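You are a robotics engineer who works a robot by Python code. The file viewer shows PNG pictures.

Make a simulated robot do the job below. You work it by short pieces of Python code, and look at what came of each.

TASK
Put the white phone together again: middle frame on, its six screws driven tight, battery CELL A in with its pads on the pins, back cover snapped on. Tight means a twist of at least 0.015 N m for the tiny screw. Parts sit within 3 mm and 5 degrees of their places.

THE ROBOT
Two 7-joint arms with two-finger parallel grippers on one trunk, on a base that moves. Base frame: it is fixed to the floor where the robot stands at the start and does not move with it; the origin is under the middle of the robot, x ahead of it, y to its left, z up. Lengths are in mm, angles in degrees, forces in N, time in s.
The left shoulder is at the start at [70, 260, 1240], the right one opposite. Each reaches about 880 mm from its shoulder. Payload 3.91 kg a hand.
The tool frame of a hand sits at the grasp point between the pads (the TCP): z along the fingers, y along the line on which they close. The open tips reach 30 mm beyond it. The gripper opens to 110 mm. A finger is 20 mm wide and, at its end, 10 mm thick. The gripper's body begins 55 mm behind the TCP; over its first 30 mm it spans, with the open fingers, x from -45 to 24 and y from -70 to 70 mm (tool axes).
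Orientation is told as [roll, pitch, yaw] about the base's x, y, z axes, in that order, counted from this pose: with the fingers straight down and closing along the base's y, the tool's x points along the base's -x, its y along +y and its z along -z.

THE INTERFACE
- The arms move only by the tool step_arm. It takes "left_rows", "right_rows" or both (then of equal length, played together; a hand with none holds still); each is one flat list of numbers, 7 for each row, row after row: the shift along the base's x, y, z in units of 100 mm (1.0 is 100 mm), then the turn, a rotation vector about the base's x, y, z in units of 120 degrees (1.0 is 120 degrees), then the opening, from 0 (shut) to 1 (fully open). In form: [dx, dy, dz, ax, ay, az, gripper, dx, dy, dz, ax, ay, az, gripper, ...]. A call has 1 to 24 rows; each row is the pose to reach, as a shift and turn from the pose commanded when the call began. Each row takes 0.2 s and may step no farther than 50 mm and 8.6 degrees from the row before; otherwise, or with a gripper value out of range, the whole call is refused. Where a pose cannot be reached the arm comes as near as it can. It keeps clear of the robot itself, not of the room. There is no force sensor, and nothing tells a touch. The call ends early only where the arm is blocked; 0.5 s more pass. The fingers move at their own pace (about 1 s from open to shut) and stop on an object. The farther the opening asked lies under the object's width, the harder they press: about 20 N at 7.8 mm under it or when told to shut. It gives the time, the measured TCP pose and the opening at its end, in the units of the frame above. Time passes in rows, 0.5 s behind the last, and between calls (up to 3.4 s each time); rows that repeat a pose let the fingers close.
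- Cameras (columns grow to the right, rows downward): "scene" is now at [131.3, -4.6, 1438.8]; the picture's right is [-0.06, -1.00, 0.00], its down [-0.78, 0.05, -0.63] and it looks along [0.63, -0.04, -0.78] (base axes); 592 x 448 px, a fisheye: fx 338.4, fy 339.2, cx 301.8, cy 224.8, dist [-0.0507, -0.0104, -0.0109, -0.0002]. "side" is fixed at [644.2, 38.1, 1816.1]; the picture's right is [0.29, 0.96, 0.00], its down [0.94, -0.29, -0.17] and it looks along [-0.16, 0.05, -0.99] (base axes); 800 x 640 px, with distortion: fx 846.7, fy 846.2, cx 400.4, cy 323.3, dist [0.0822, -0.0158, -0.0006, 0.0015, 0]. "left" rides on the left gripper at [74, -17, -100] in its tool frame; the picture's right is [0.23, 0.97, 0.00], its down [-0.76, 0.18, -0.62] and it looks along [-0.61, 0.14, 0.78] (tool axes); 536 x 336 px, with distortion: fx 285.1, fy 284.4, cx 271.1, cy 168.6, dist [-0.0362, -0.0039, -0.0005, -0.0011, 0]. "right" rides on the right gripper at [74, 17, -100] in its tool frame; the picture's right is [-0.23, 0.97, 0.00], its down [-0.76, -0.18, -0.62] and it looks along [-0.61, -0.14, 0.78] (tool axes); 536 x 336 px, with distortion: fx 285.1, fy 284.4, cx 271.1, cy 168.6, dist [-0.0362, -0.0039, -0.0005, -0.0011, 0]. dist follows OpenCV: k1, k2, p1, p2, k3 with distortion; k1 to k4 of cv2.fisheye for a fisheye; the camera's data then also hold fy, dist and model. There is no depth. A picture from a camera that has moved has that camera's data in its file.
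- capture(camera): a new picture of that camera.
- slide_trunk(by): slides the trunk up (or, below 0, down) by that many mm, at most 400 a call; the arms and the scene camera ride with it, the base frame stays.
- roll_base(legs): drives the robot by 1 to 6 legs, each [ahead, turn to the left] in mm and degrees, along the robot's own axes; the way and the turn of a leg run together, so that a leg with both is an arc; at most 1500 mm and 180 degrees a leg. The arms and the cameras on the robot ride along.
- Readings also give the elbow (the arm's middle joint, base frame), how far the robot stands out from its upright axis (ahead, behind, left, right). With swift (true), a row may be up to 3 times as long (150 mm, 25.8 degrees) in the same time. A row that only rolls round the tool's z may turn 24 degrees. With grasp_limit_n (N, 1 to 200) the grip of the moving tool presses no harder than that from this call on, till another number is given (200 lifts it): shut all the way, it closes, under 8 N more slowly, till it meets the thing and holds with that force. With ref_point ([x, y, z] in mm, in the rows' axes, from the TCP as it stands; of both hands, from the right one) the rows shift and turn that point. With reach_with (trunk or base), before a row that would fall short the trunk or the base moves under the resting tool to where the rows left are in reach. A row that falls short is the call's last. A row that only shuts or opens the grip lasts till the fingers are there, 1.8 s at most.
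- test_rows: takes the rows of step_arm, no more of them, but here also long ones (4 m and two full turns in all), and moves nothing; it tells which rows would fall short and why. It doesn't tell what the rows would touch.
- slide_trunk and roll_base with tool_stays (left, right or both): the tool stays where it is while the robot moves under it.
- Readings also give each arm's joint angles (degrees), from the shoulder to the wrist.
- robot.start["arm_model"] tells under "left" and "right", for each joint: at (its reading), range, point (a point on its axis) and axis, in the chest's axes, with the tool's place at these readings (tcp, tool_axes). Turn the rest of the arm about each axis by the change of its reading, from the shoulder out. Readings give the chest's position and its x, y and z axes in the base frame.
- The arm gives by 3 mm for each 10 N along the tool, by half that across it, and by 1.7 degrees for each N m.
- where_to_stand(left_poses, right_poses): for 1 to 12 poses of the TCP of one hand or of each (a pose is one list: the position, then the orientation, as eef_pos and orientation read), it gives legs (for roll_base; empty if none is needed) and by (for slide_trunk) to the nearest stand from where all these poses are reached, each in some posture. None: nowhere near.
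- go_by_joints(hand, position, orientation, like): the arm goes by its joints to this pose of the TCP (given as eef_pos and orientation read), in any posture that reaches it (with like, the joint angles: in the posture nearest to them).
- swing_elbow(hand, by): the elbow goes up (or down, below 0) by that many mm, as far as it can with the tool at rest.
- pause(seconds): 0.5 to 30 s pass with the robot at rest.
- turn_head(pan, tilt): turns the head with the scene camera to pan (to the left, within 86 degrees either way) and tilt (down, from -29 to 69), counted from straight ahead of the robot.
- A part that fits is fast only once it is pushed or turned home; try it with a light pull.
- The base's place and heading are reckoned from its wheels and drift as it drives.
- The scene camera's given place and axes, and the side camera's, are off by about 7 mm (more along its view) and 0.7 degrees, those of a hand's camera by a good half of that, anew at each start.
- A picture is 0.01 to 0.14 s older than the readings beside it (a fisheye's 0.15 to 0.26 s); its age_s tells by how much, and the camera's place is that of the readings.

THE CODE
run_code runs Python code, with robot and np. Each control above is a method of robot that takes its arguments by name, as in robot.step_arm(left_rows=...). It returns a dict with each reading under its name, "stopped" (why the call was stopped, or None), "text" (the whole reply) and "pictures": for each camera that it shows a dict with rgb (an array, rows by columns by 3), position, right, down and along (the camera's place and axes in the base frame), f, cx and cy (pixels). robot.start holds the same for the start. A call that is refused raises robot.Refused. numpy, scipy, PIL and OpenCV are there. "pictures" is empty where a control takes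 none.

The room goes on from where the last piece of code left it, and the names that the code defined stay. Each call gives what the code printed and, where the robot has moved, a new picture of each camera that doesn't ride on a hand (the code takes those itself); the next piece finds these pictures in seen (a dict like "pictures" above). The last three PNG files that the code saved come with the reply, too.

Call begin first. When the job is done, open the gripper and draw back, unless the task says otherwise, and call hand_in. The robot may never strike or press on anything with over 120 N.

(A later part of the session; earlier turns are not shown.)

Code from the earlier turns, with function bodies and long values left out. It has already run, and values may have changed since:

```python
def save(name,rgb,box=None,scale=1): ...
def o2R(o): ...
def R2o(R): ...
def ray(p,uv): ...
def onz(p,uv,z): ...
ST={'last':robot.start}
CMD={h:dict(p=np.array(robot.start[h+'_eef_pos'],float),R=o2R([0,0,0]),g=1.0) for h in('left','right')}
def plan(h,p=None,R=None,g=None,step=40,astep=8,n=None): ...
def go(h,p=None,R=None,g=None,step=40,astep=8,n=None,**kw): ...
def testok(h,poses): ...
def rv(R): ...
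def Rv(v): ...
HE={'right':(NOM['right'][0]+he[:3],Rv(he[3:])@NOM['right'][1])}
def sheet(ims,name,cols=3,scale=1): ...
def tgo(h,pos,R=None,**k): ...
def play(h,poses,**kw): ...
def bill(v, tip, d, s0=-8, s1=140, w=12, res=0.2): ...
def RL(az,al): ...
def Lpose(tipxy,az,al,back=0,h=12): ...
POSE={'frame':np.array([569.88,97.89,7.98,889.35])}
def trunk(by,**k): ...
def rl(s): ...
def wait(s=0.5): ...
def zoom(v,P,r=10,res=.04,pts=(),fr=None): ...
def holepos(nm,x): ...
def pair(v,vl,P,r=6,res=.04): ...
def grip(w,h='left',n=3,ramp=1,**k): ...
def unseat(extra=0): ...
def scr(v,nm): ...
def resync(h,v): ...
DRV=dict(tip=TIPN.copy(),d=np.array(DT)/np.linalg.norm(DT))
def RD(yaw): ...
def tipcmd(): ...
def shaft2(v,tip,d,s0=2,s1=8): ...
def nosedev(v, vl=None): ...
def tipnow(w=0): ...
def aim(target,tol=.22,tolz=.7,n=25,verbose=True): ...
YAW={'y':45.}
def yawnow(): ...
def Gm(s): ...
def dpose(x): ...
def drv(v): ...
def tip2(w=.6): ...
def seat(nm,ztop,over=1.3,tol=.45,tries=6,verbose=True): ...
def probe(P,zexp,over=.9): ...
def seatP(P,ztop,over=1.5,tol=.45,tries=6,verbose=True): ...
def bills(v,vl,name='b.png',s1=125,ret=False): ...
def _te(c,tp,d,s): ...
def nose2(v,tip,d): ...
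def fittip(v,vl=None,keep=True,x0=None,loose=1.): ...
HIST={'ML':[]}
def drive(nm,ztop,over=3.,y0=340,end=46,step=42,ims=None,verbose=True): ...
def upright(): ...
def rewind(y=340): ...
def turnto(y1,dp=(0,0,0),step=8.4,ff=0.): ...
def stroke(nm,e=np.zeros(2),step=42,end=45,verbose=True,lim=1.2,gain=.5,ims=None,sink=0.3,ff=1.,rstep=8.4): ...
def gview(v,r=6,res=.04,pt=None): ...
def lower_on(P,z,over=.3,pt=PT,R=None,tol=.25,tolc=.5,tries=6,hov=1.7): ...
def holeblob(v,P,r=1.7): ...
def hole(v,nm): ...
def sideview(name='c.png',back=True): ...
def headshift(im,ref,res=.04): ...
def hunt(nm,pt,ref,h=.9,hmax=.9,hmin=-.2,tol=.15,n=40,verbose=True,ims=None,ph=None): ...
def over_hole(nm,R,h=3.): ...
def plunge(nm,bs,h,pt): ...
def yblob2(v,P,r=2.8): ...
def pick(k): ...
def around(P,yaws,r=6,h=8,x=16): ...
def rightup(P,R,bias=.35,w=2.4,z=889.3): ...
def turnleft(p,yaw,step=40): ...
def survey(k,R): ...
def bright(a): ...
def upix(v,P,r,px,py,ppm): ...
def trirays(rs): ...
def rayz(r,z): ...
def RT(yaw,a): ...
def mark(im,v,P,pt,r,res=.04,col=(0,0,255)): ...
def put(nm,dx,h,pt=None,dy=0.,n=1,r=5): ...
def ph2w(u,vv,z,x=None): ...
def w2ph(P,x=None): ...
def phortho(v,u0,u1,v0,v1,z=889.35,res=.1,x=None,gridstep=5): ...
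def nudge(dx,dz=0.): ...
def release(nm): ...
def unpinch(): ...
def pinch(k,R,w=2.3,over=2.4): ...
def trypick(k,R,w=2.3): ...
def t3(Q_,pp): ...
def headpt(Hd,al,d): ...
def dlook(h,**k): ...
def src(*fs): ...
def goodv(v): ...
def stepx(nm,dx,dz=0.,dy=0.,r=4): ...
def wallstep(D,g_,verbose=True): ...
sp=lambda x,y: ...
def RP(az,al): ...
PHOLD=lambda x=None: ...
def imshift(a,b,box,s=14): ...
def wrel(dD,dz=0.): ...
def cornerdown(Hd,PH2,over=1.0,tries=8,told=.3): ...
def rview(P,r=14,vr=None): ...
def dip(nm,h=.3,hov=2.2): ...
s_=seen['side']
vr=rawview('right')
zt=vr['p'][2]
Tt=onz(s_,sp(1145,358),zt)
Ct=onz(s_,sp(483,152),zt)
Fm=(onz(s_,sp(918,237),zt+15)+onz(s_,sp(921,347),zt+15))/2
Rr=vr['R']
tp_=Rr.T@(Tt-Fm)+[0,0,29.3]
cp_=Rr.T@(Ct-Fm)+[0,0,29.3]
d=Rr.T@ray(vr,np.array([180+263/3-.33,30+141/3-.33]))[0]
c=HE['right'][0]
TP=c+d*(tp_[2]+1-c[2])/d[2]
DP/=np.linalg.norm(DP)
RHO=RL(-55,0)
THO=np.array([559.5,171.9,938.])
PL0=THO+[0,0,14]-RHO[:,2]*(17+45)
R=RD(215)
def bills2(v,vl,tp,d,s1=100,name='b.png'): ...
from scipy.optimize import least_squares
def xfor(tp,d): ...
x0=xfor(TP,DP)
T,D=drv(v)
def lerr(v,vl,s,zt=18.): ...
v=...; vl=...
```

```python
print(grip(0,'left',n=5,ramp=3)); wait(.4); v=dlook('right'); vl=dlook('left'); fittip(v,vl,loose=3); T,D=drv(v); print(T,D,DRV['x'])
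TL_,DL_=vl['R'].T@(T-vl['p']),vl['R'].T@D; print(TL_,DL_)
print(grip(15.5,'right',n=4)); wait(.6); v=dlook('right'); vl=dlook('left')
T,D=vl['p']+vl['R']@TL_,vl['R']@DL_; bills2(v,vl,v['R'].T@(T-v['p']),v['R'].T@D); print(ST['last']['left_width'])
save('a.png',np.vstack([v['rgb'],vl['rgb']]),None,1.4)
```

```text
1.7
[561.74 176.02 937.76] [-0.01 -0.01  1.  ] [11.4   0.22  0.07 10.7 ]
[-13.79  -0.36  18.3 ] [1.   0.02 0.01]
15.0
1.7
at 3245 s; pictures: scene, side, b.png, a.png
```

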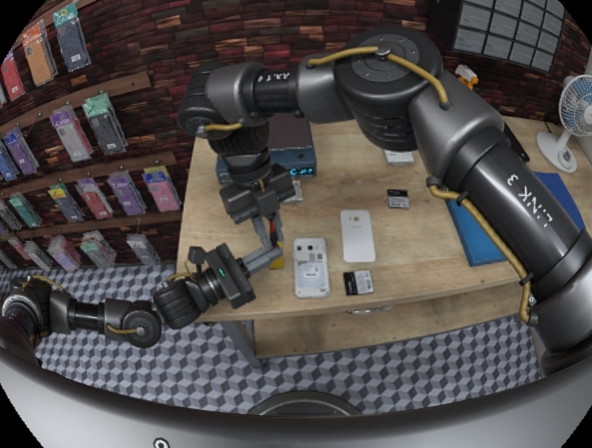

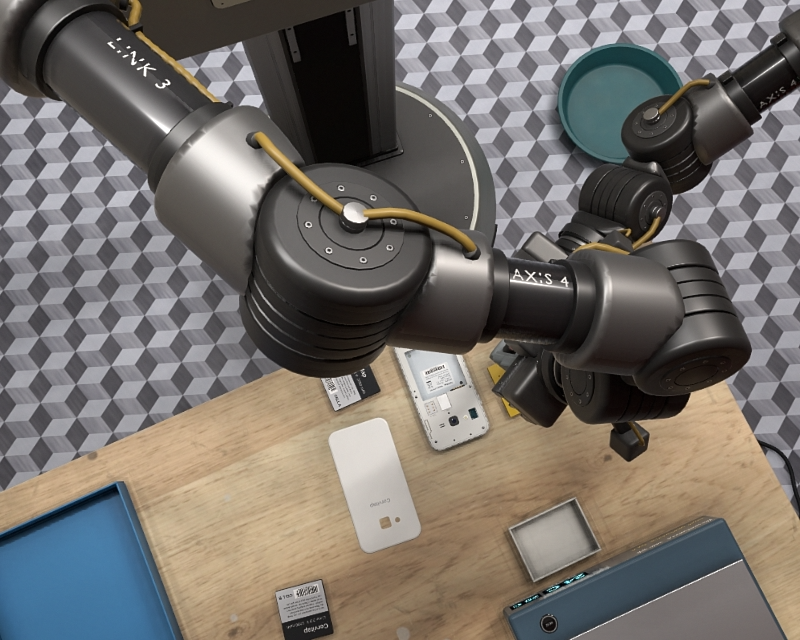

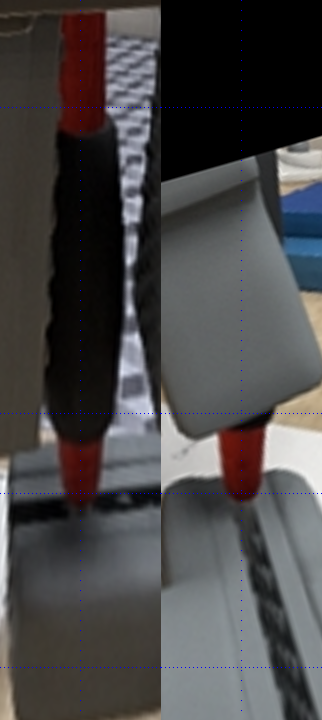

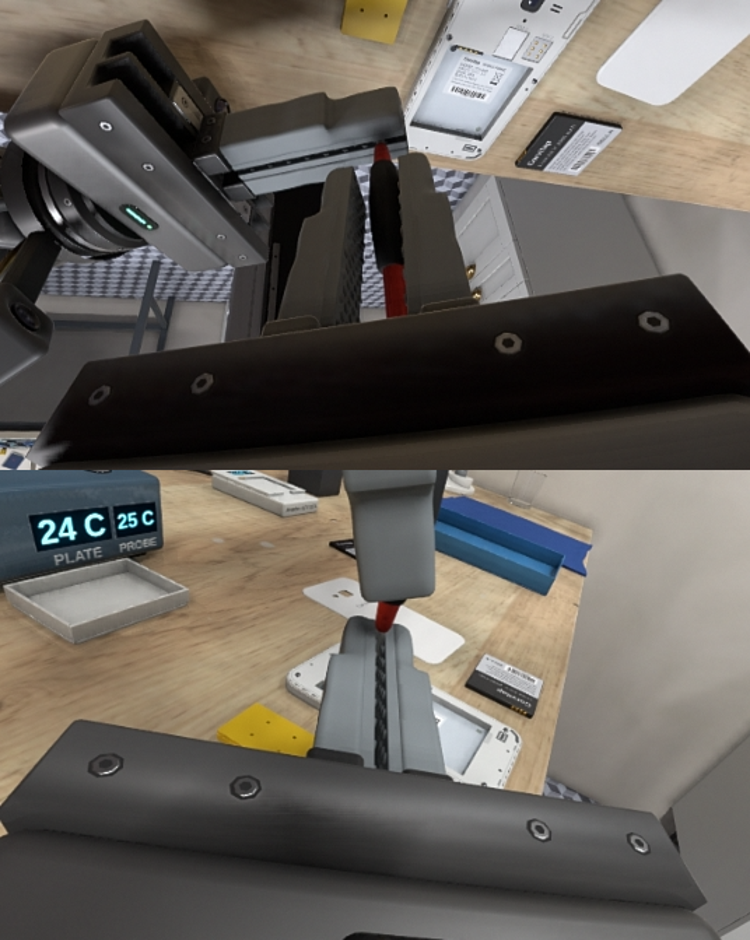

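```python
grip(21,'right',n=3)
DRV['tip']=DRV['tip0'].copy(); DRV['d']=DRV['d0'].copy()
def rtarget(vl,yaw=215):
    T,D=vl['p']+vl['R']@TL_,vl['R']@DL_; R=RD(yaw); d=R@DRV['d']; ax=np.cross(d,D); R=Rv(np.degrees(ax))@R
    return T-R@DRV['tip0'],R,T,D
DL_=np.array([1,.0,.01]); DL_/=np.linalg.norm(DL_); TL_[1]=.1
v=dlook('right'); resync('right',v)
for k in range(6):
    P,R,T,D=rtarget(vl); e=P-v['p']; er=rv(R@v['R'].T); print(e,er)
    if k and np.abs(e).max()<.6 and np.linalg.norm(er)<.4: break
    go('right',CMD['right']['p']+e,Rv(er)@CMD['right']['R'],step=5,astep=3); wait(.6); v=dlook('right'); vl=dlook('left')
DRV['x']=xfor(v['R'].T@(T-v['p']),v['R'].T@D); print(DRV['x']); print(fittip(v,vl,loose=3),v['dres'])
bills2(v,vl,*dpose(DRV['x']))
```

```text
[ 1.41 -1.17 10.56] [ 4.89 -6.86 -0.72]
[-1.05 -0.4   0.86] [ 0.18 -0.17 -0.12]
[ 0.37 -0.49 -0.37] [0.16 0.34 0.39]
[-0.28  0.71  0.05] [-0.33 -0.24 -0.11]
[-0.29 -0.89 -0.48] [ 0.22  0.29 -0.13]
[-0.89  0.25  0.66] [-0.28 -0.24 -0.11]
[0.33 0.12 0.33 0.01]
[ 0.57  0.03 -0.51  0.13] [ 7.07 -1.13  0.16 -6.35  0.78  0.53]
at 3255 s; pictures: scene, side, b.png
```

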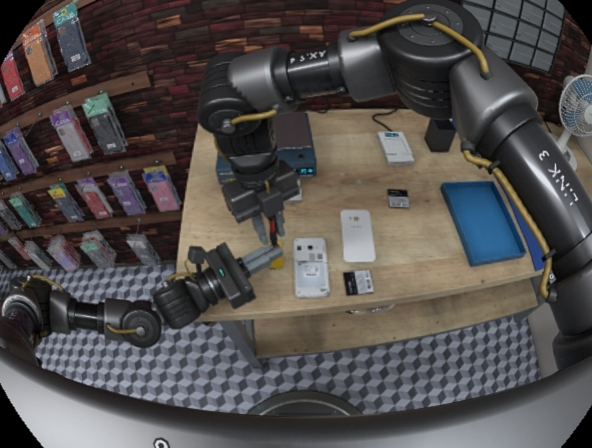

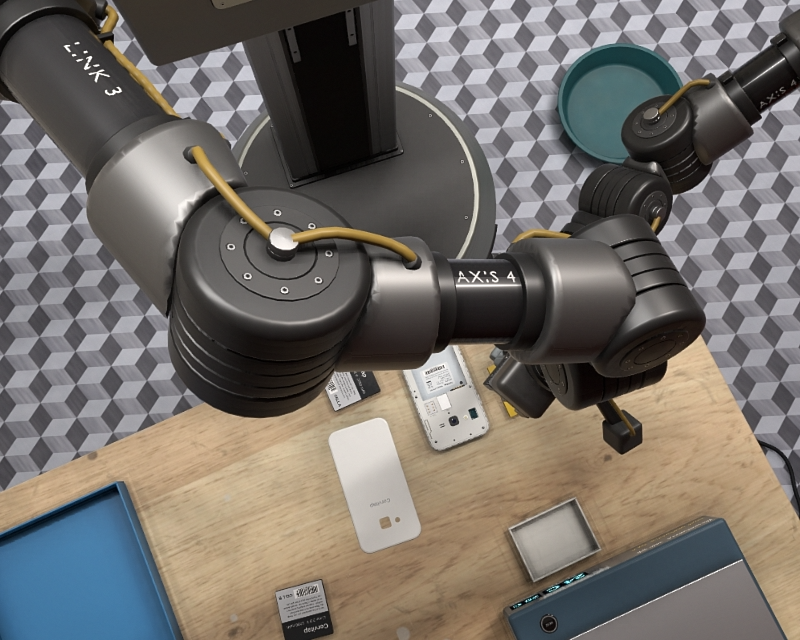

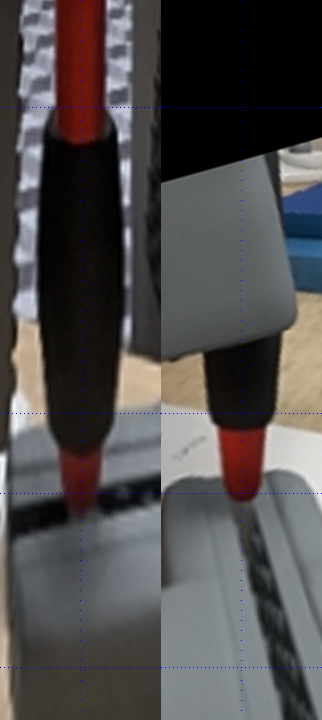

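```python
print(grip(0,'right',n=5,ramp=4,grasp_limit_n=200)); print(grip(40,'left',n=3,ramp=3))
go('left',CMD['left']['p']-RHO[:,2]*45,step=15); wait(.6); v=dlook('right'); vl=dlook('left')
DRV['x']=np.zeros(4)
for i in range(3): print(fittip(v,vl,loose=3),v['tipT'],v['dT'],v['dres'])
bills2(v,vl,*dpose(DRV['x'])); print(ST['last']['right_width'],ST['last']['right_joint angles'],ST['last']['chest position'])
```

```text
11.5
40.1
[ 0.97  0.45  0.11 -0.59] [ 7.01  0.3  83.59] [-0.2  -0.   -0.98] [ 1.97 -0.49 -0.53 -0.33 -1.25 -1.4 ]
[ 0.97  0.46  0.09 -0.62] [ 7.02  0.31 83.62] [-0.2  -0.   -0.98] [ 2.14 -0.49 -0.32 -0.17 -1.38 -1.1 ]
[ 0.98  0.46  0.08 -0.62] [ 7.02  0.31 83.63] [-0.2  -0.   -0.98] [ 2.13 -0.5  -0.31 -0.16 -1.4  -1.05]
11.5 [101.3, -16.9, -114.6, 74.6, -71.9, 27.8, -31.9] [113.5, 101.4, 1304.3]
at 3261 s; pictures: scene, side, b.png
```

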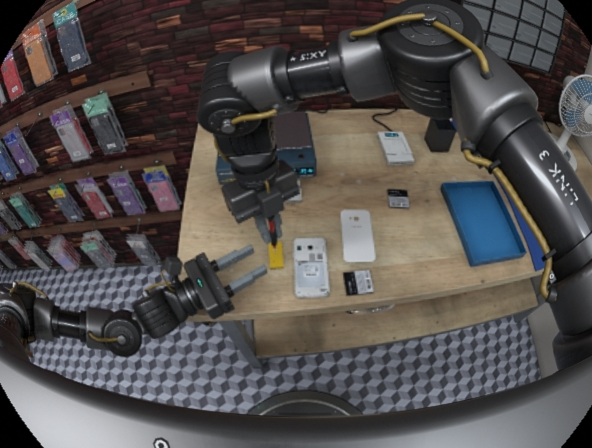

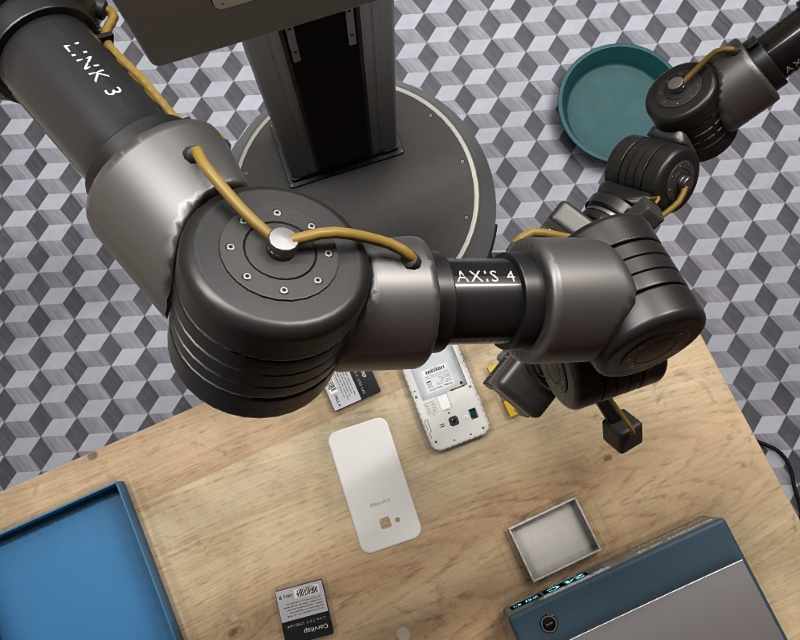

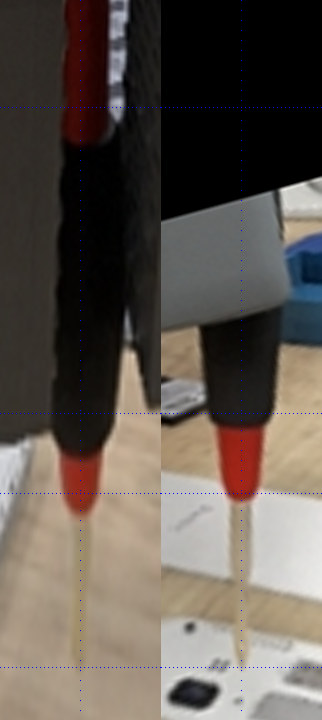

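```python
def drive(nm,ztop,over=3.,y0=340,end=46,step=42,ims=None,verbose=True,rstep=8.4):
    if abs(yawnow()-y0)>1: rewind(y0)
    rec=[]
    for tr_ in range(4):
        v,vl,t=seat(nm,ztop,over=over,tol=.55,verbose=verbose); e=(t-scr(v,nm))[:2]; rec.append((yawnow(),*e,t[2],vl['obj']['frame'][2]))
        v,vl,t,o=stroke(nm,e,step=step,end=end,ims=ims,verbose=verbose,rstep=rstep); rec+=o.tolist()
        if yawnow()-end<25: break
        unseat(1)
    HIST.setdefault(nm,[]).append(np.array(rec)); return v,vl,t
def sweep_ok(P,y1):
    y0=yawnow();n=int(np.ceil(abs(y1-y0)/14)); ps=[(P-RD(y)@DRV['tip'],RD(y),0.) for y in np.linspace(y0,y1,n+1)]
    return testok('right',ps)
def goto_screw(nm,h=22,az=-55):
    H=holepos(nm,POSE['frame']); tp=tipcmd()
    if tp[2]<915: go('right',CMD['right']['p']+[0,0,915-tp[2]])
    P,R=Lpose(H,az,25,55,h); 
    go('left',CMD['left']['p']+[0,0,12])
    R_=RD(yawnow()); assert tgo('right',np.r_[H[:2],max(915,tp[2])]-R_@DRV['tip'],R_,step=25)
    assert tgo('left',P+[0,0,12],R,step=20,astep=6) and tgo('left',P,R)
    assert tgo('right',H+[0,0,8]-R_@DRV['tip'],R_,step=15)
    v,vl,t=tip2(); resync('right',v); resync('left',vl); POSE['frame']=vl['obj']['frame'].copy(); print(nm,t-scr(v,nm),v['cnt'],vl['cnt'],v['obj']['frame'],vl['obj']['frame'],rv(R_@v['R'].T))
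    return v,vl,t
DRV['d']=dpose(DRV['x'])[1]*[1,0,1]; DRV['d']/=np.linalg.norm(DRV['d'])
v,vl,t=goto_screw('TL'); print(sweep_ok(tipcmd(),340)[:200]); print(sweep_ok(tipcmd(),46)[:200])
for h_ in HIST.get('ML',[]): print(h_.round(2)[[0,-1]].tolist())
sheet([bright(zoom(q,scr(q,'TL')+[0,0,1],5,.03,[scr(q,'TL')+[0,0,1.1]])[0]) for q in (v,vl)],'a.png',2,1.3)
```

```text
TL [0.04 1.32 6.52] [193, 11] [169, 41] [566.53 107.73   4.75 889.35] [566.78 107.59   4.63 889.35] [ 0.25 -0.28 -0.62]
every row is in reach
every row is in reach
[[340.0, 0.06, 0.17, 890.45], [46.0, -0.46, -0.39, 890.33]]
[[340.0, 0.09, 0.16, 890.32], [46.0, 0.07, -0.19, 890.1]]
[[340.0, 0.3, 0.28, 890.04], [46.0, 0.19, -0.48, 889.83]]
[[340.0, 0.17, -0.08, 889.8], [46.0, 0.73, -0.79, 889.77]]
at 3267 s; pictures: scene, side, a.png
```

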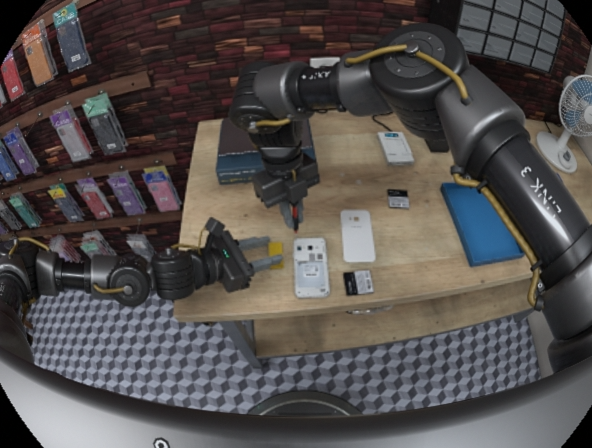

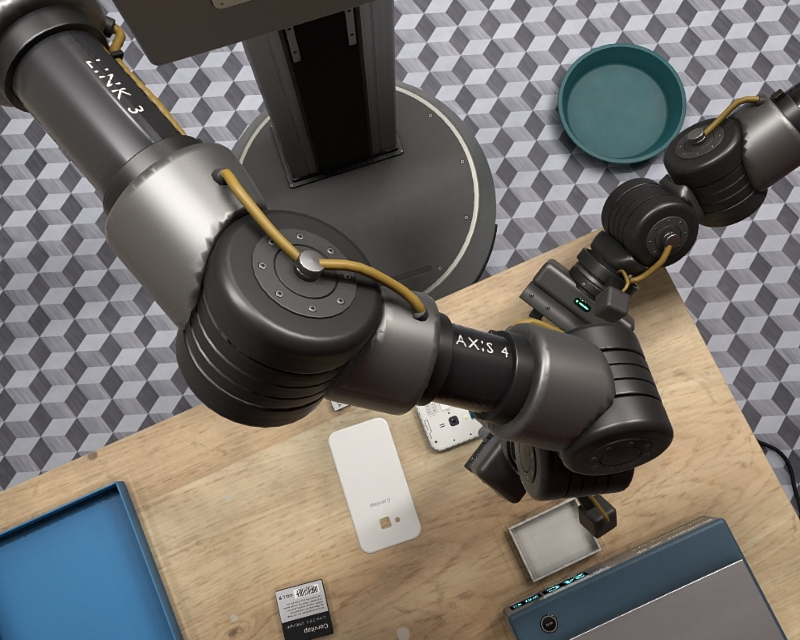

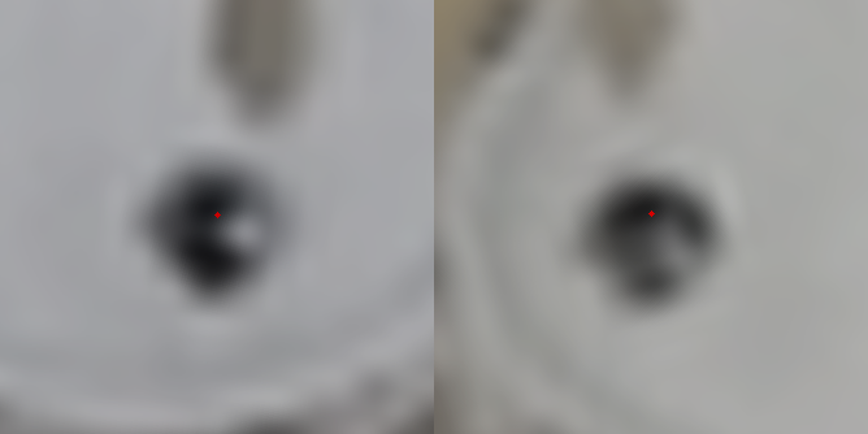

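```python
ims=[]; v,vl,t=drive('TL',891.3,over=2.0,ims=ims)
sheet(ims,'a.png',7,.9)
```

```text
seat [-0.53  0.03] 890.98 [ 0.93  0.65  0.3  -0.45]
   298 [-0.03  0.84] 891.01 [ 0.54  0.69  0.31 -0.5 ] [566.82 107.61   4.63] 11.5 1304.4 press 2.2
   256 [-0.21  0.04] 890.97 [ 1.75  0.78  0.25 -0.38] [566.79 107.63   4.63] 11.5 1303.4 press 2.1
   214 [0.03 0.07] 891.18 [ 1.66  0.59  0.35 -0.32] [566.79 107.62   4.58] 11.5 1302.4 press 2.2
   172 [0.13 1.45] 891.19 [ 1.49  0.55  0.37 -0.24] [566.76 107.63   4.58] 11.4 1301.1 press 2.2
seat [-0.84  0.1 ] 891.17 [ 2.02  0.53  0.34 -0.22]
seat [0.   0.07] 891.15 [ 1.89  0.58  0.37 -0.23]
   130 [1.4  0.54] 891.11 [ 2.27  0.63  0.41 -0.13] [566.73 107.73   4.61] 11.5 1303.4 press 2.4
seat [ 0.2  -0.16] 891.13 [ 2.16  0.66  0.45 -0.14]
   88 [-0.13  0.87] 891.22 [ 2.22  0.7   0.44 -0.14] [566.75 107.74   4.6 ] 11.4 1305.8 press 2.4
   46 [1.29 1.25] 890.01 [ 1.14  0.71  0.59 -0.25] [566.75 107.79   4.56] 11.5 1308.8 press 1.3
at 3364 s; pictures: scene, side, a.png
```

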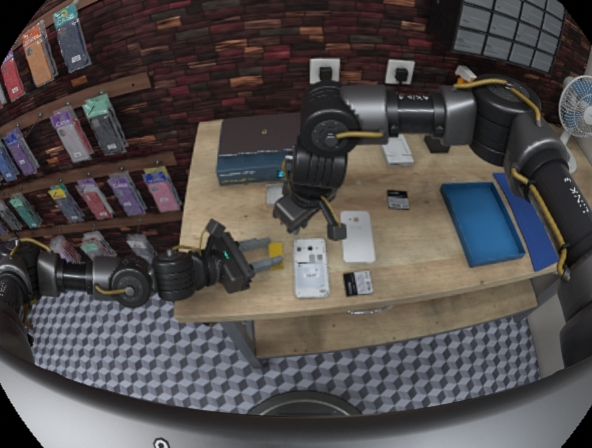

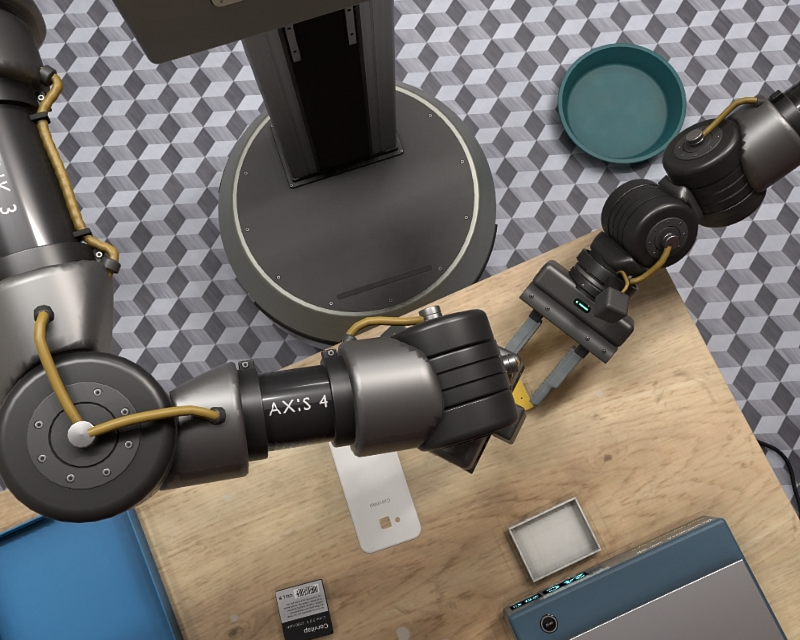

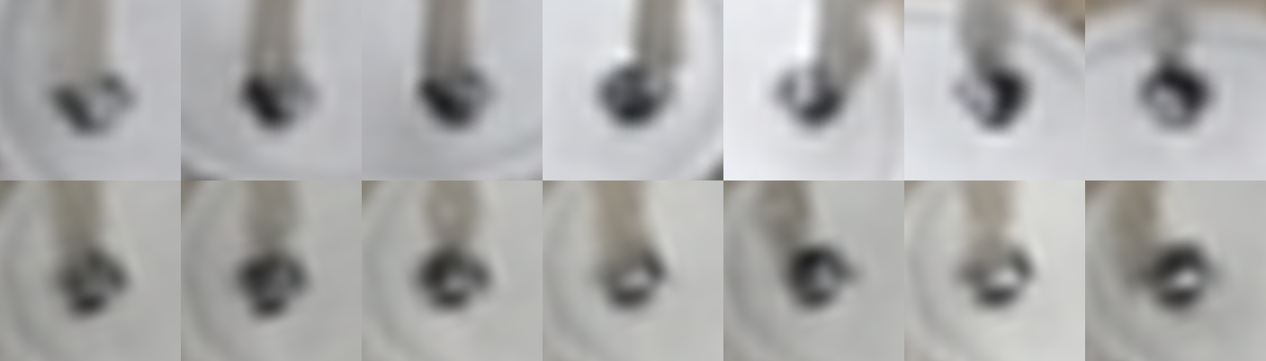

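```python
import time
unseat(3); upright(); t0=time.time()
def airsweep(nm,ys):
    out=[]
    for y in ys:
        turnto(y); v,vl,t=tip2(.5); c=tipcmd(); out.append(np.r_[y,t-c,DRV['x'][:2],(v['obj']['frame']-vl['obj']['frame'])[:3],v['cnt']])
    return np.array(out)
ys=np.arange(46,341,42)
A1=airsweep('TL',ys); A2=airsweep('TL',ys[::-1][1:]); A3=airsweep('TL',ys[1:])
np.set_printoptions(linewidth=150)
for A in (A1,A2,A3): print(A.round(2))
print(time.time()-t0)
```

```text
[[ 46.     1.99  -0.84   0.7    1.1    0.73   0.06   0.37   0.08 175.    21.  ]
 [ 88.     1.28   0.42   0.85   1.18   0.7   -0.08   0.37   0.12 158.    28.  ]
 [130.     1.73   0.7    1.69   1.15   0.61   0.01   0.31   0.23 176.    44.  ]
 [172.     0.84  -1.2    1.11   1.14   0.56  -0.23   0.21   0.15 193.    32.  ]
 [214.     1.35  -1.76   1.77   1.18   0.61  -0.27   0.25  -0.02 191.    10.  ]
 [256.     0.58  -1.7    0.42   1.17   0.71   0.04  -0.05   0.03 173.    19.  ]
 [298.     1.79  -1.48   0.44   1.26   0.75   0.03  -0.06   0.   141.    36.  ]
 [340.     1.68  -2.05   0.39   1.2    0.69   0.04   0.19   0.1  202.    27.  ]]
[[298.     1.88  -2.26   1.54   1.32   0.74   0.01  -0.09   0.02 145.    37.  ]
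 [256.     1.41  -2.71   1.81   1.13   0.65   0.06  -0.1    0.02 172.    20.  ]
 [214.     0.89  -1.8    0.92   1.19   0.61  -0.27   0.25   0.01 192.    10.  ]
 [172.     0.49   0.2    1.05   1.27   0.52  -0.2    0.21   0.14 185.    31.  ]
 [130.     1.08  -0.41   0.51   1.31   0.59   0.01   0.29   0.22 176.    42.  ]
 [ 88.     2.12   0.97   1.22   1.36   0.61  -0.06   0.38   0.12 157.    27.  ]
 [ 46.     2.29   0.31   1.03   1.32   0.69   0.06   0.38   0.12 177.    22.  ]]
[[ 88.     1.42   0.43   0.38   1.38   0.68  -0.07   0.39   0.11 158.    26.  ]
 [130.     1.01   0.82   0.87   1.35   0.62  -0.01   0.32   0.21 174.    43.  ]
 [172.     0.35  -1.04   0.92   1.39   0.56  -0.23   0.21   0.15 192.    30.  ]
 [214.     0.74  -0.43   1.79   1.28   0.59  -0.26   0.27   0.02 197.    12.  ]
 [256.     2.51  -2.6    1.68   1.38   0.67  -0.01  -0.04   0.03 173.    22.  ]
 [298.     3.09  -1.43   1.55   1.43   0.73   0.02  -0.07  -0.01 140.    38.  ]
 [340.     3.1   -1.66   0.96   1.34   0.68   0.04   0.2    0.03 201.    28.  ]]
116.19139671325684
at 3407 s; pictures: scene, side
```

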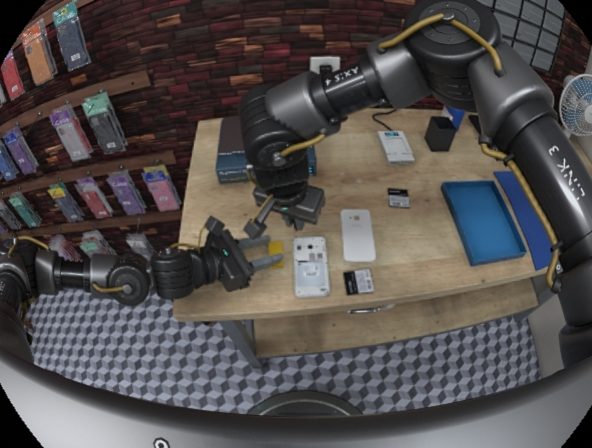

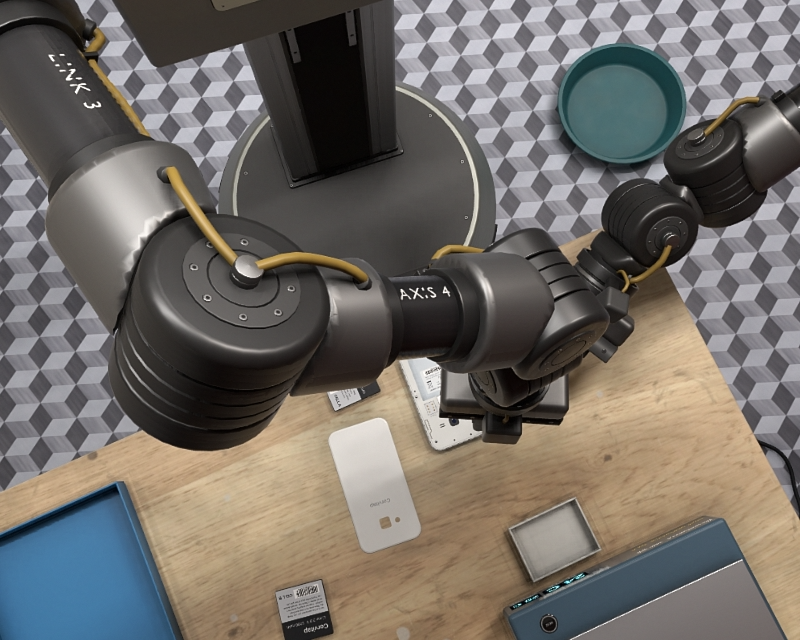

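```python
def fitS(*As):
    A=np.vstack(As);y=np.radians(A[:,0]);B=np.c_[np.ones(len(y)),np.cos(y),np.sin(y)];c=np.linalg.lstsq(B,A[:,1:4],rcond=None)[0];print(c.round(2),(A[:,1:4]-B@c).std(0));return c
SC={'c':fitS(A1,A2,A3)}
def Sy(y): y=np.radians(y); return (np.array([0,np.cos(y),np.sin(y)])@SC['c'])*[1,1,0]
def turnS(y1,dp=(0,0,0),step=8.4):
    y0=YAW['y'];c=DRV['tip0']+DRV.get('cfix',0);tp=CMD['right']['p']+CMD['right']['R']@c;n=max(1,int(np.ceil(abs(y1-y0)/step-1e-9)));ps=[]
    c=DRV['tip'] if 'tipS' not in DRV else DRV['tipS'];tp=CMD['right']['p']+CMD['right']['R']@c
    for i in range(n):
        y=y0+(y1-y0)*(i+1)/n;R=RD(y);ps.append((tp+np.array(dp)*(i+1)/n-(Sy(y)-Sy(y0))-R@c,R,0.))
    ok=play('right',ps);YAW['y']=y1 if ok else R2o(CMD['right']['R'])[2]%360; return ok
def stroke(nm,e=np.zeros(2),step=42,end=45,verbose=True,lim=1.15,gain=.5,ims=None,sink=0.3,ff=1.,rstep=8.4):
    out=[]
    while yawnow()-end>5:
        da=min(step,yawnow()-end)
        turnS(yawnow()-da,np.r_[-gain*e,-sink*da/360],step=rstep); v,vl,t=tip2(.4); e=(t-scr(v,nm))[:2]; fy=vl['obj']['frame'][2]; out.append((yawnow(),*e,t[2],fy));r=ST['last']
        if verbose: print('  ',round(yawnow()),e,t[2].round(2),DRV['x'],vl['obj']['frame'][:3],r['right_width'],r['chest position'][2],'press',(v['p']-CMD['right']['p'])[2].round(1))
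        POSE['frame']=(v['obj']['frame']+vl['obj']['frame'])/2
        if ims is not None: ims.append(np.vstack(pair(v,vl,scr(v,nm)+[0,0,1],4,.04)))
        if np.hypot(*e)>lim: break
    return v,vl,t,np.array(out)
def rewind(y=340):
    unseat(3); upright(); DRV['tipS']=DRV['tip'].copy(); turnS(y,step=20)
DRV['tipS']=DRV['tip'].copy()
t0=time.time(); ims=[]; v,vl,t=drive('TL',891.0,over=2.8,ims=ims); print(time.time()-t0)
sheet(ims,'a.png',7,.9)
```

```text
[[ 1.66 -0.87  1.03]
 [ 0.88 -0.21 -0.22]
 [-0.07  1.32 -0.22]] [0.5  0.54 0.43]
seat [ 0.18 -0.81] 891.01 [ 1.45  0.53  0.93 -0.46]
seat [-0.5  -0.01] 891.04 [ 1.47  0.52  0.95 -0.42]
   298 [-0.74  0.4 ] 891.01 [ 2.27  0.74  0.79 -0.35] [566.83 107.87   4.57] 11.5 1302.6 press 5.3
   256 [-1.15  1.19] 890.83 [ 1.69  0.86  0.8  -0.3 ] [566.78 107.9    4.58] 11.5 1303.0 press 5.1
seat [-0.94  0.24] 890.85 [ 1.57  0.74  0.85 -0.3 ]
seat [0.06 0.13] 890.86 [ 1.54  0.72  0.87 -0.27]
   214 [ 0.09 -0.85] 891.07 [ 1.92  0.57  0.91 -0.2 ] [566.79 107.9    4.51] 11.5 1304.3 press 5.3
   172 [ 0.73 -0.46] 890.97 [ 1.58  0.68  0.9  -0.16] [566.83 107.96   4.48] 11.5 1304.6 press 5.2
   130 [ 0.96 -0.72] 890.9 [ 1.73  0.74  0.95 -0.08] [566.84 108.     4.48] 11.5 1303.2 press 5.1
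seat [-0.07 -0.04] 890.94 [ 1.69  0.78  0.98 -0.07]
   88 [ 0.2  -0.46] 890.99 [ 1.82  0.72  1.   -0.09] [566.8  108.14   4.51] 11.5 1310.6 press 5.3
   46 [ 0.06 -0.41] 890.98 [ 1.37  0.71  1.09 -0.18] [566.76 108.18   4.48] 11.5 1315.7 press 5.4
159.81691217422485
at 3466 s; pictures: scene, side, a.png
```

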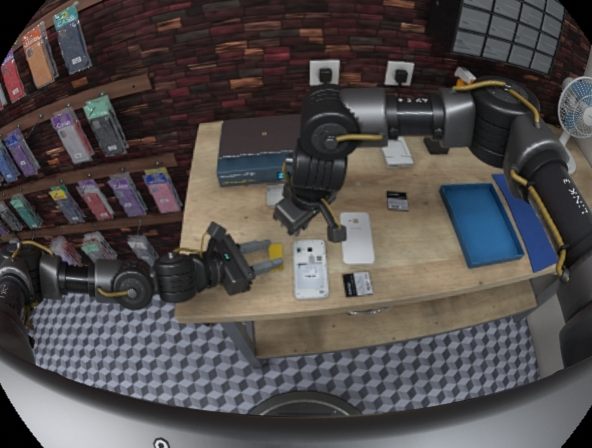

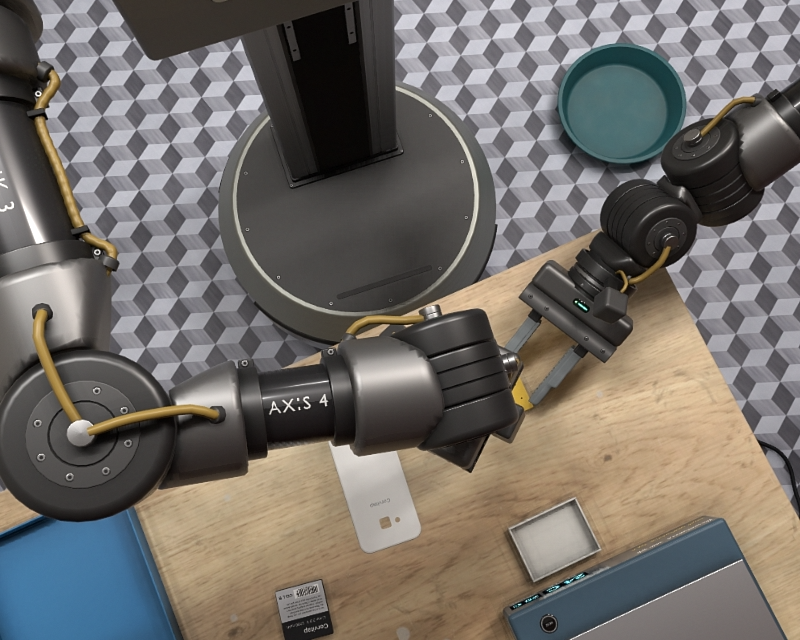

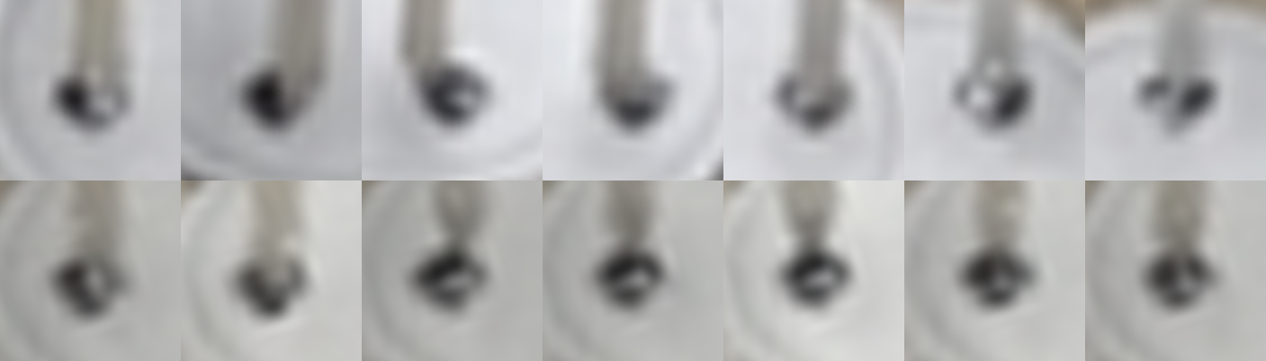

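```python
def drive(nm,ztop,over=3.,y0=340,end=46,step=42,ims=None,verbose=True,rstep=8.4,tol=.35,lim=.75,tries=5):
    if abs(yawnow()-y0)>1: rewind(y0)
    rec=[]
    for tr_ in range(tries):
        v,vl,t=seat(nm,ztop,over=over,tol=tol,verbose=verbose); e=(t-scr(v,nm))[:2]; rec.append((yawnow(),*e,t[2],vl['obj']['frame'][2]))
        if ims is not None: ims.append(np.vstack(pair(v,vl,scr(v,nm)+[0,0,1],4,.04)))
        v,vl,t,o=stroke(nm,e,step=step,end=end,ims=ims,verbose=verbose,rstep=rstep,lim=lim); rec+=o.tolist()
        if yawnow()-end<25: break
        unseat(1)
    HIST.setdefault(nm,[]).append(np.array(rec)); return v,vl,t
t0=time.time(); ims=[]
for i in range(2): v,vl,t=drive('TL',890.9,over=3.,ims=ims,step=98)
print(time.time()-t0)
sheet(ims,'a.png',7,.9)
```

```text
Traceback (most recent call last):
  File "code249", line 2, in drive
    if abs(yawnow()-y0)>1: rewind(y0)
                           ~~~~~~^^^^
  File "code248", line 22, in rewind
    unseat(3); upright(); DRV['tipS']=DRV['tip'].copy(); turnS(y,step=20)
                                                         ~~~~~^^^^^^^^^^^
  File "code248", line 10, in turnS
    ok=play('right',ps);YAW['y']=y1 if ok else R2o(CMD['right']['R'])[2]%360; return ok
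  File "code36", line 12, in play
    r=robot.step_arm(**{h+'_rows':rows_of(h,ch)},**kw); ST['last']=r
Refused: row 1 steps farther than a row can; nothing moved
at 3468 s; pictures: scene, side
```

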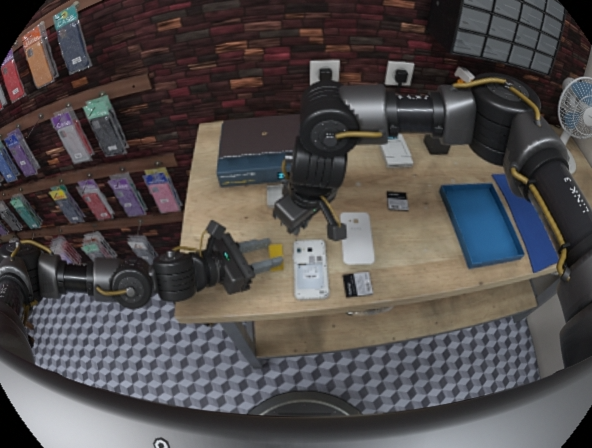

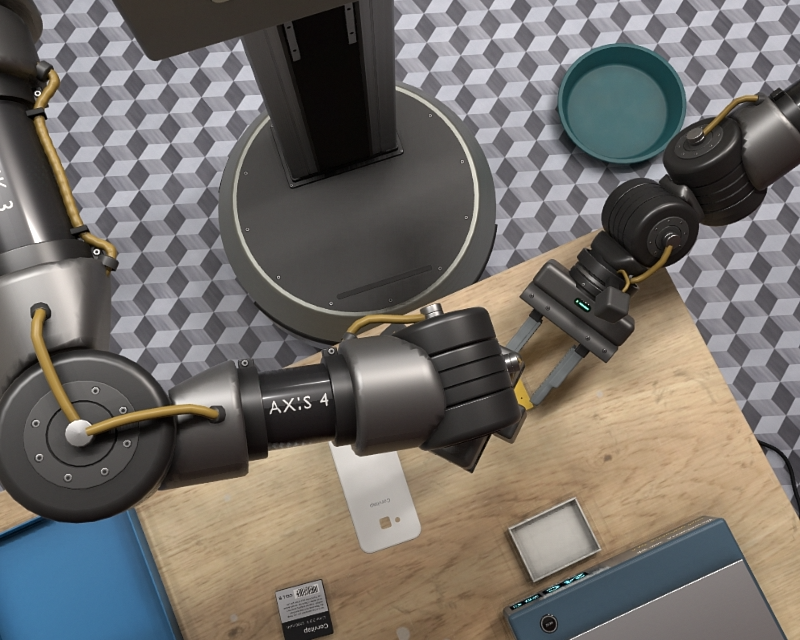

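```python
def rewind(y=340):
    unseat(3 if tipcmd()[2]<893 else 0); upright(); DRV['tipS']=DRV['tip'].copy(); turnS(y,step=8.4)
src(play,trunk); print(tipcmd())
t0=time.time(); ims=[]
for i in range(2): v,vl,t=drive('TL',890.9,over=3.,ims=ims,step=98)
print(time.time()-t0)
sheet(ims,'a.png',7,.9)
```

```text
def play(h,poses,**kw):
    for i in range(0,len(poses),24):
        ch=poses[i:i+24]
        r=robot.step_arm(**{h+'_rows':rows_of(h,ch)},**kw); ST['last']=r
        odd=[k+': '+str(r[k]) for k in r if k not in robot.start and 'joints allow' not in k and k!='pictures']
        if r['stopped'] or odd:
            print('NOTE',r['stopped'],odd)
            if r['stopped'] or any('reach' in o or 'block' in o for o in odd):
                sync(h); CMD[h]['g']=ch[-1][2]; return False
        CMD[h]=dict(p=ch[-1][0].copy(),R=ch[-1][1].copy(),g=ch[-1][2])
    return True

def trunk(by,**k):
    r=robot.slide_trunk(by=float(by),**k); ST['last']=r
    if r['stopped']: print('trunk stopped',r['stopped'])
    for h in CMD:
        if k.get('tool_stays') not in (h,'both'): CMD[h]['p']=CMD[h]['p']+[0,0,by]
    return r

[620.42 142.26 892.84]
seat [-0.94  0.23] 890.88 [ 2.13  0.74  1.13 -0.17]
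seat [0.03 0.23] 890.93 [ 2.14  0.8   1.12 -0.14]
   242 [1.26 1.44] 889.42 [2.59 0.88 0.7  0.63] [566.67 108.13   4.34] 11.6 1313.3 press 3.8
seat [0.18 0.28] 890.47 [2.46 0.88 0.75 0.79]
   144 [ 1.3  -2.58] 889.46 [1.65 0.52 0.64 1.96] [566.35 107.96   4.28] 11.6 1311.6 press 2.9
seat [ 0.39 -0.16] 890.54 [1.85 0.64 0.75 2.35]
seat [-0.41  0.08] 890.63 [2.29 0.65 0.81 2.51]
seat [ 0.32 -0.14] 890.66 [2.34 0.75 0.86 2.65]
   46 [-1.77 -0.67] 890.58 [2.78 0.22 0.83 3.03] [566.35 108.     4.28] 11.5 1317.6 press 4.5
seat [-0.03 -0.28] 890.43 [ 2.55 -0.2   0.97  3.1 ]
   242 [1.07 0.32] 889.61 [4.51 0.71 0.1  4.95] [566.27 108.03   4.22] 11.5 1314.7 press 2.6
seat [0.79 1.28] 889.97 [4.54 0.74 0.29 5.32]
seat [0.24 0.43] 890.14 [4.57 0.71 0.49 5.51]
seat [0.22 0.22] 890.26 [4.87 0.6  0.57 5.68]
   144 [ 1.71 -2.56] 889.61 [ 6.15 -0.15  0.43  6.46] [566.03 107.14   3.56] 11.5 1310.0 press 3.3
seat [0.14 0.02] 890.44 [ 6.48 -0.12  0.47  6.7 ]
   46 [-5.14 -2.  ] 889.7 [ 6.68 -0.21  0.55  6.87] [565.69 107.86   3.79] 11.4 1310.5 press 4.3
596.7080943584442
at 3680 s; pictures: scene, side, a.png
```

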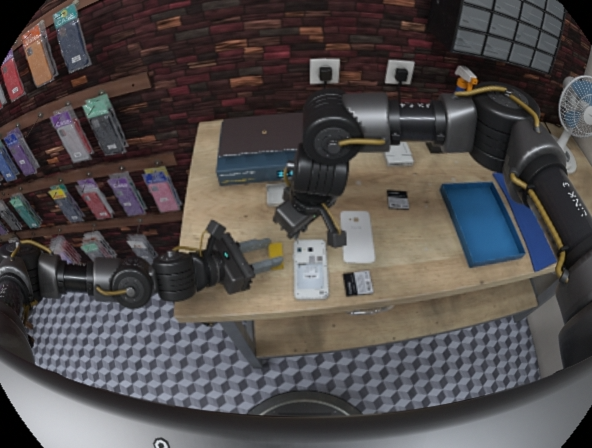

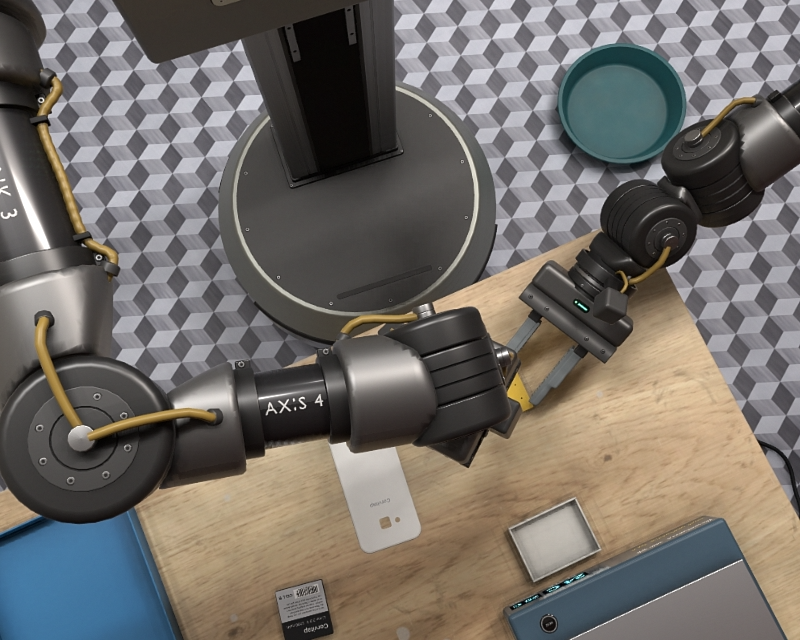

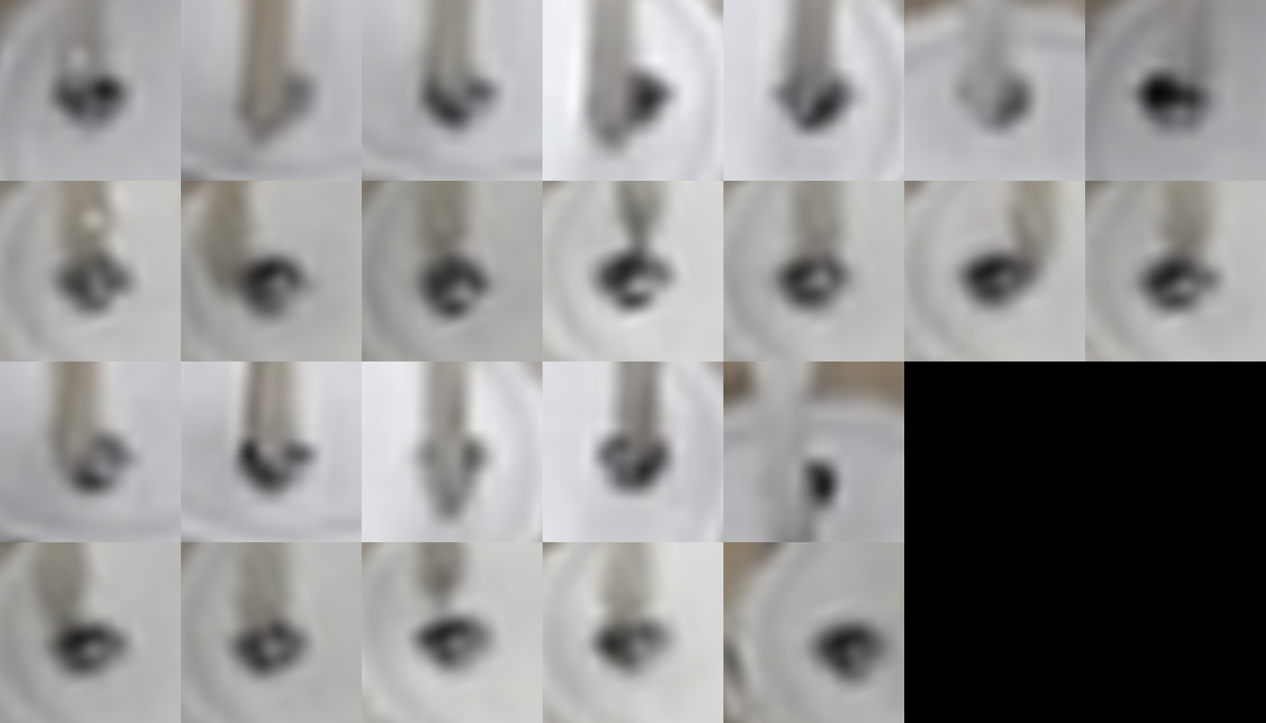

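```python
def setd():
    DRV['d']=dpose(DRV['x'])[1]*[1,0,1]; DRV['d']/=np.linalg.norm(DRV['d'])
def regrip(xt=np.zeros(4)):
    global TL_,DL_
    unseat(); go('right',CMD['right']['p']+[0,0,10],step=5); v,vl,t=tip2(); fittip(v,vl,loose=3); upright(); DRV['tipS']=DRV['tip'].copy(); turnS(215)
    go('left',CMD['left']['p']+[0,0,30]-CMD['left']['R'][:,2]*[20,20,0])
    assert tgo('left',PL0+[0,0,5],RHO,step=20,astep=6)
    R=RD(215); assert tgo('right',np.r_[tipcmd()[:2],THO[2]]-R@DRV['tip'],R,step=20) and tgo('right',THO-R@DRV['tip'],R,step=20)
    v,vl,t=tip2(.7); fittip(v,vl,loose=3); fittip(v,vl,loose=3); resync('left',vl); resync('right',v); print('before',DRV['x'])
    grip(16,'left',n=3)
    for k in range(6):
        e,dd=lerr(v,vl,12.5)
        if k and np.abs(e).max()<.7 and abs(dd[1])<.01: break
        go('left',CMD['left']['p']+vl['R']@e,Rv(vl['R'][:,2]*np.degrees(dd[1]))@CMD['left']['R'],step=12); wait(.6); vl=dlook('left'); v=dlook('right'); v['tipT'],v['dT']=dpose(DRV['x'])
    print('left err',e,dd); assert np.abs(e).max()<1.2
    w=grip(0,'left',n=5,ramp=3); assert 1.2<w<3,w
    wait(.4); v=dlook('right'); vl=dlook('left'); fittip(v,vl,loose=3); T,D=drv(v); TL_,DL_=vl['R'].T@(T-vl['p']),vl['R'].T@D; print(TL_,DL_)
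    DL_[1]=0; DL_/=np.linalg.norm(DL_); TL_[1]=.1
    grip(21,'right',n=4); wait(.4); v=dlook('right'); vl=dlook('left'); resync('right',v)
    DRV['x']=np.array(xt,float); DRV['tip']=dpose(DRV['x'])[0]; setd()
    for k in range(6):
        T,D=vl['p']+vl['R']@TL_,vl['R']@DL_; R=RD(215); R=Rv(np.degrees(np.cross(R@DRV['d'],D)))@R; e=T-R@DRV['tip']-v['p']; er=rv(R@v['R'].T)
        if k and np.abs(e).max()<.8 and np.linalg.norm(er)<.5: break
        go('right',CMD['right']['p']+e,Rv(er)@CMD['right']['R'],step=5,astep=3); wait(.6); v=dlook('right'); vl=dlook('left')
    print('right err',e,er); assert np.abs(e).max()<1.6
    w=grip(0,'right',n=5,ramp=4); assert 10.5<w<12.5,w
    grip(40,'left',n=3,ramp=3); go('left',CMD['left']['p']-RHO[:,2]*45,step=15); wait(.6); v=dlook('right'); vl=dlook('left')
    for i in range(3): fittip(v,vl,loose=3)
    print('after',DRV['x'],v['dres']); setd(); YAW['y']=215; bills2(v,vl,*dpose(DRV['x']))
t0=time.time(); regrip(); print(time.time()-t0)
```

```text
before [ 6.67 -0.29  0.51  6.72]
left err [ 0.22 -0.35  0.08] [1.   0.   0.01]
[-11.94   0.36  18.13] [1.   0.01 0.01]
right err [-0.16  0.09  0.55] [-0.05 -0.03 -0.02]
after [-0.79 -0.2  -0.93  0.73] [ 2.88 -0.67 -0.34 -0.54 -1.6  -1.15]
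68.65298843383789
at 3712 s; pictures: scene, side, b.png
```

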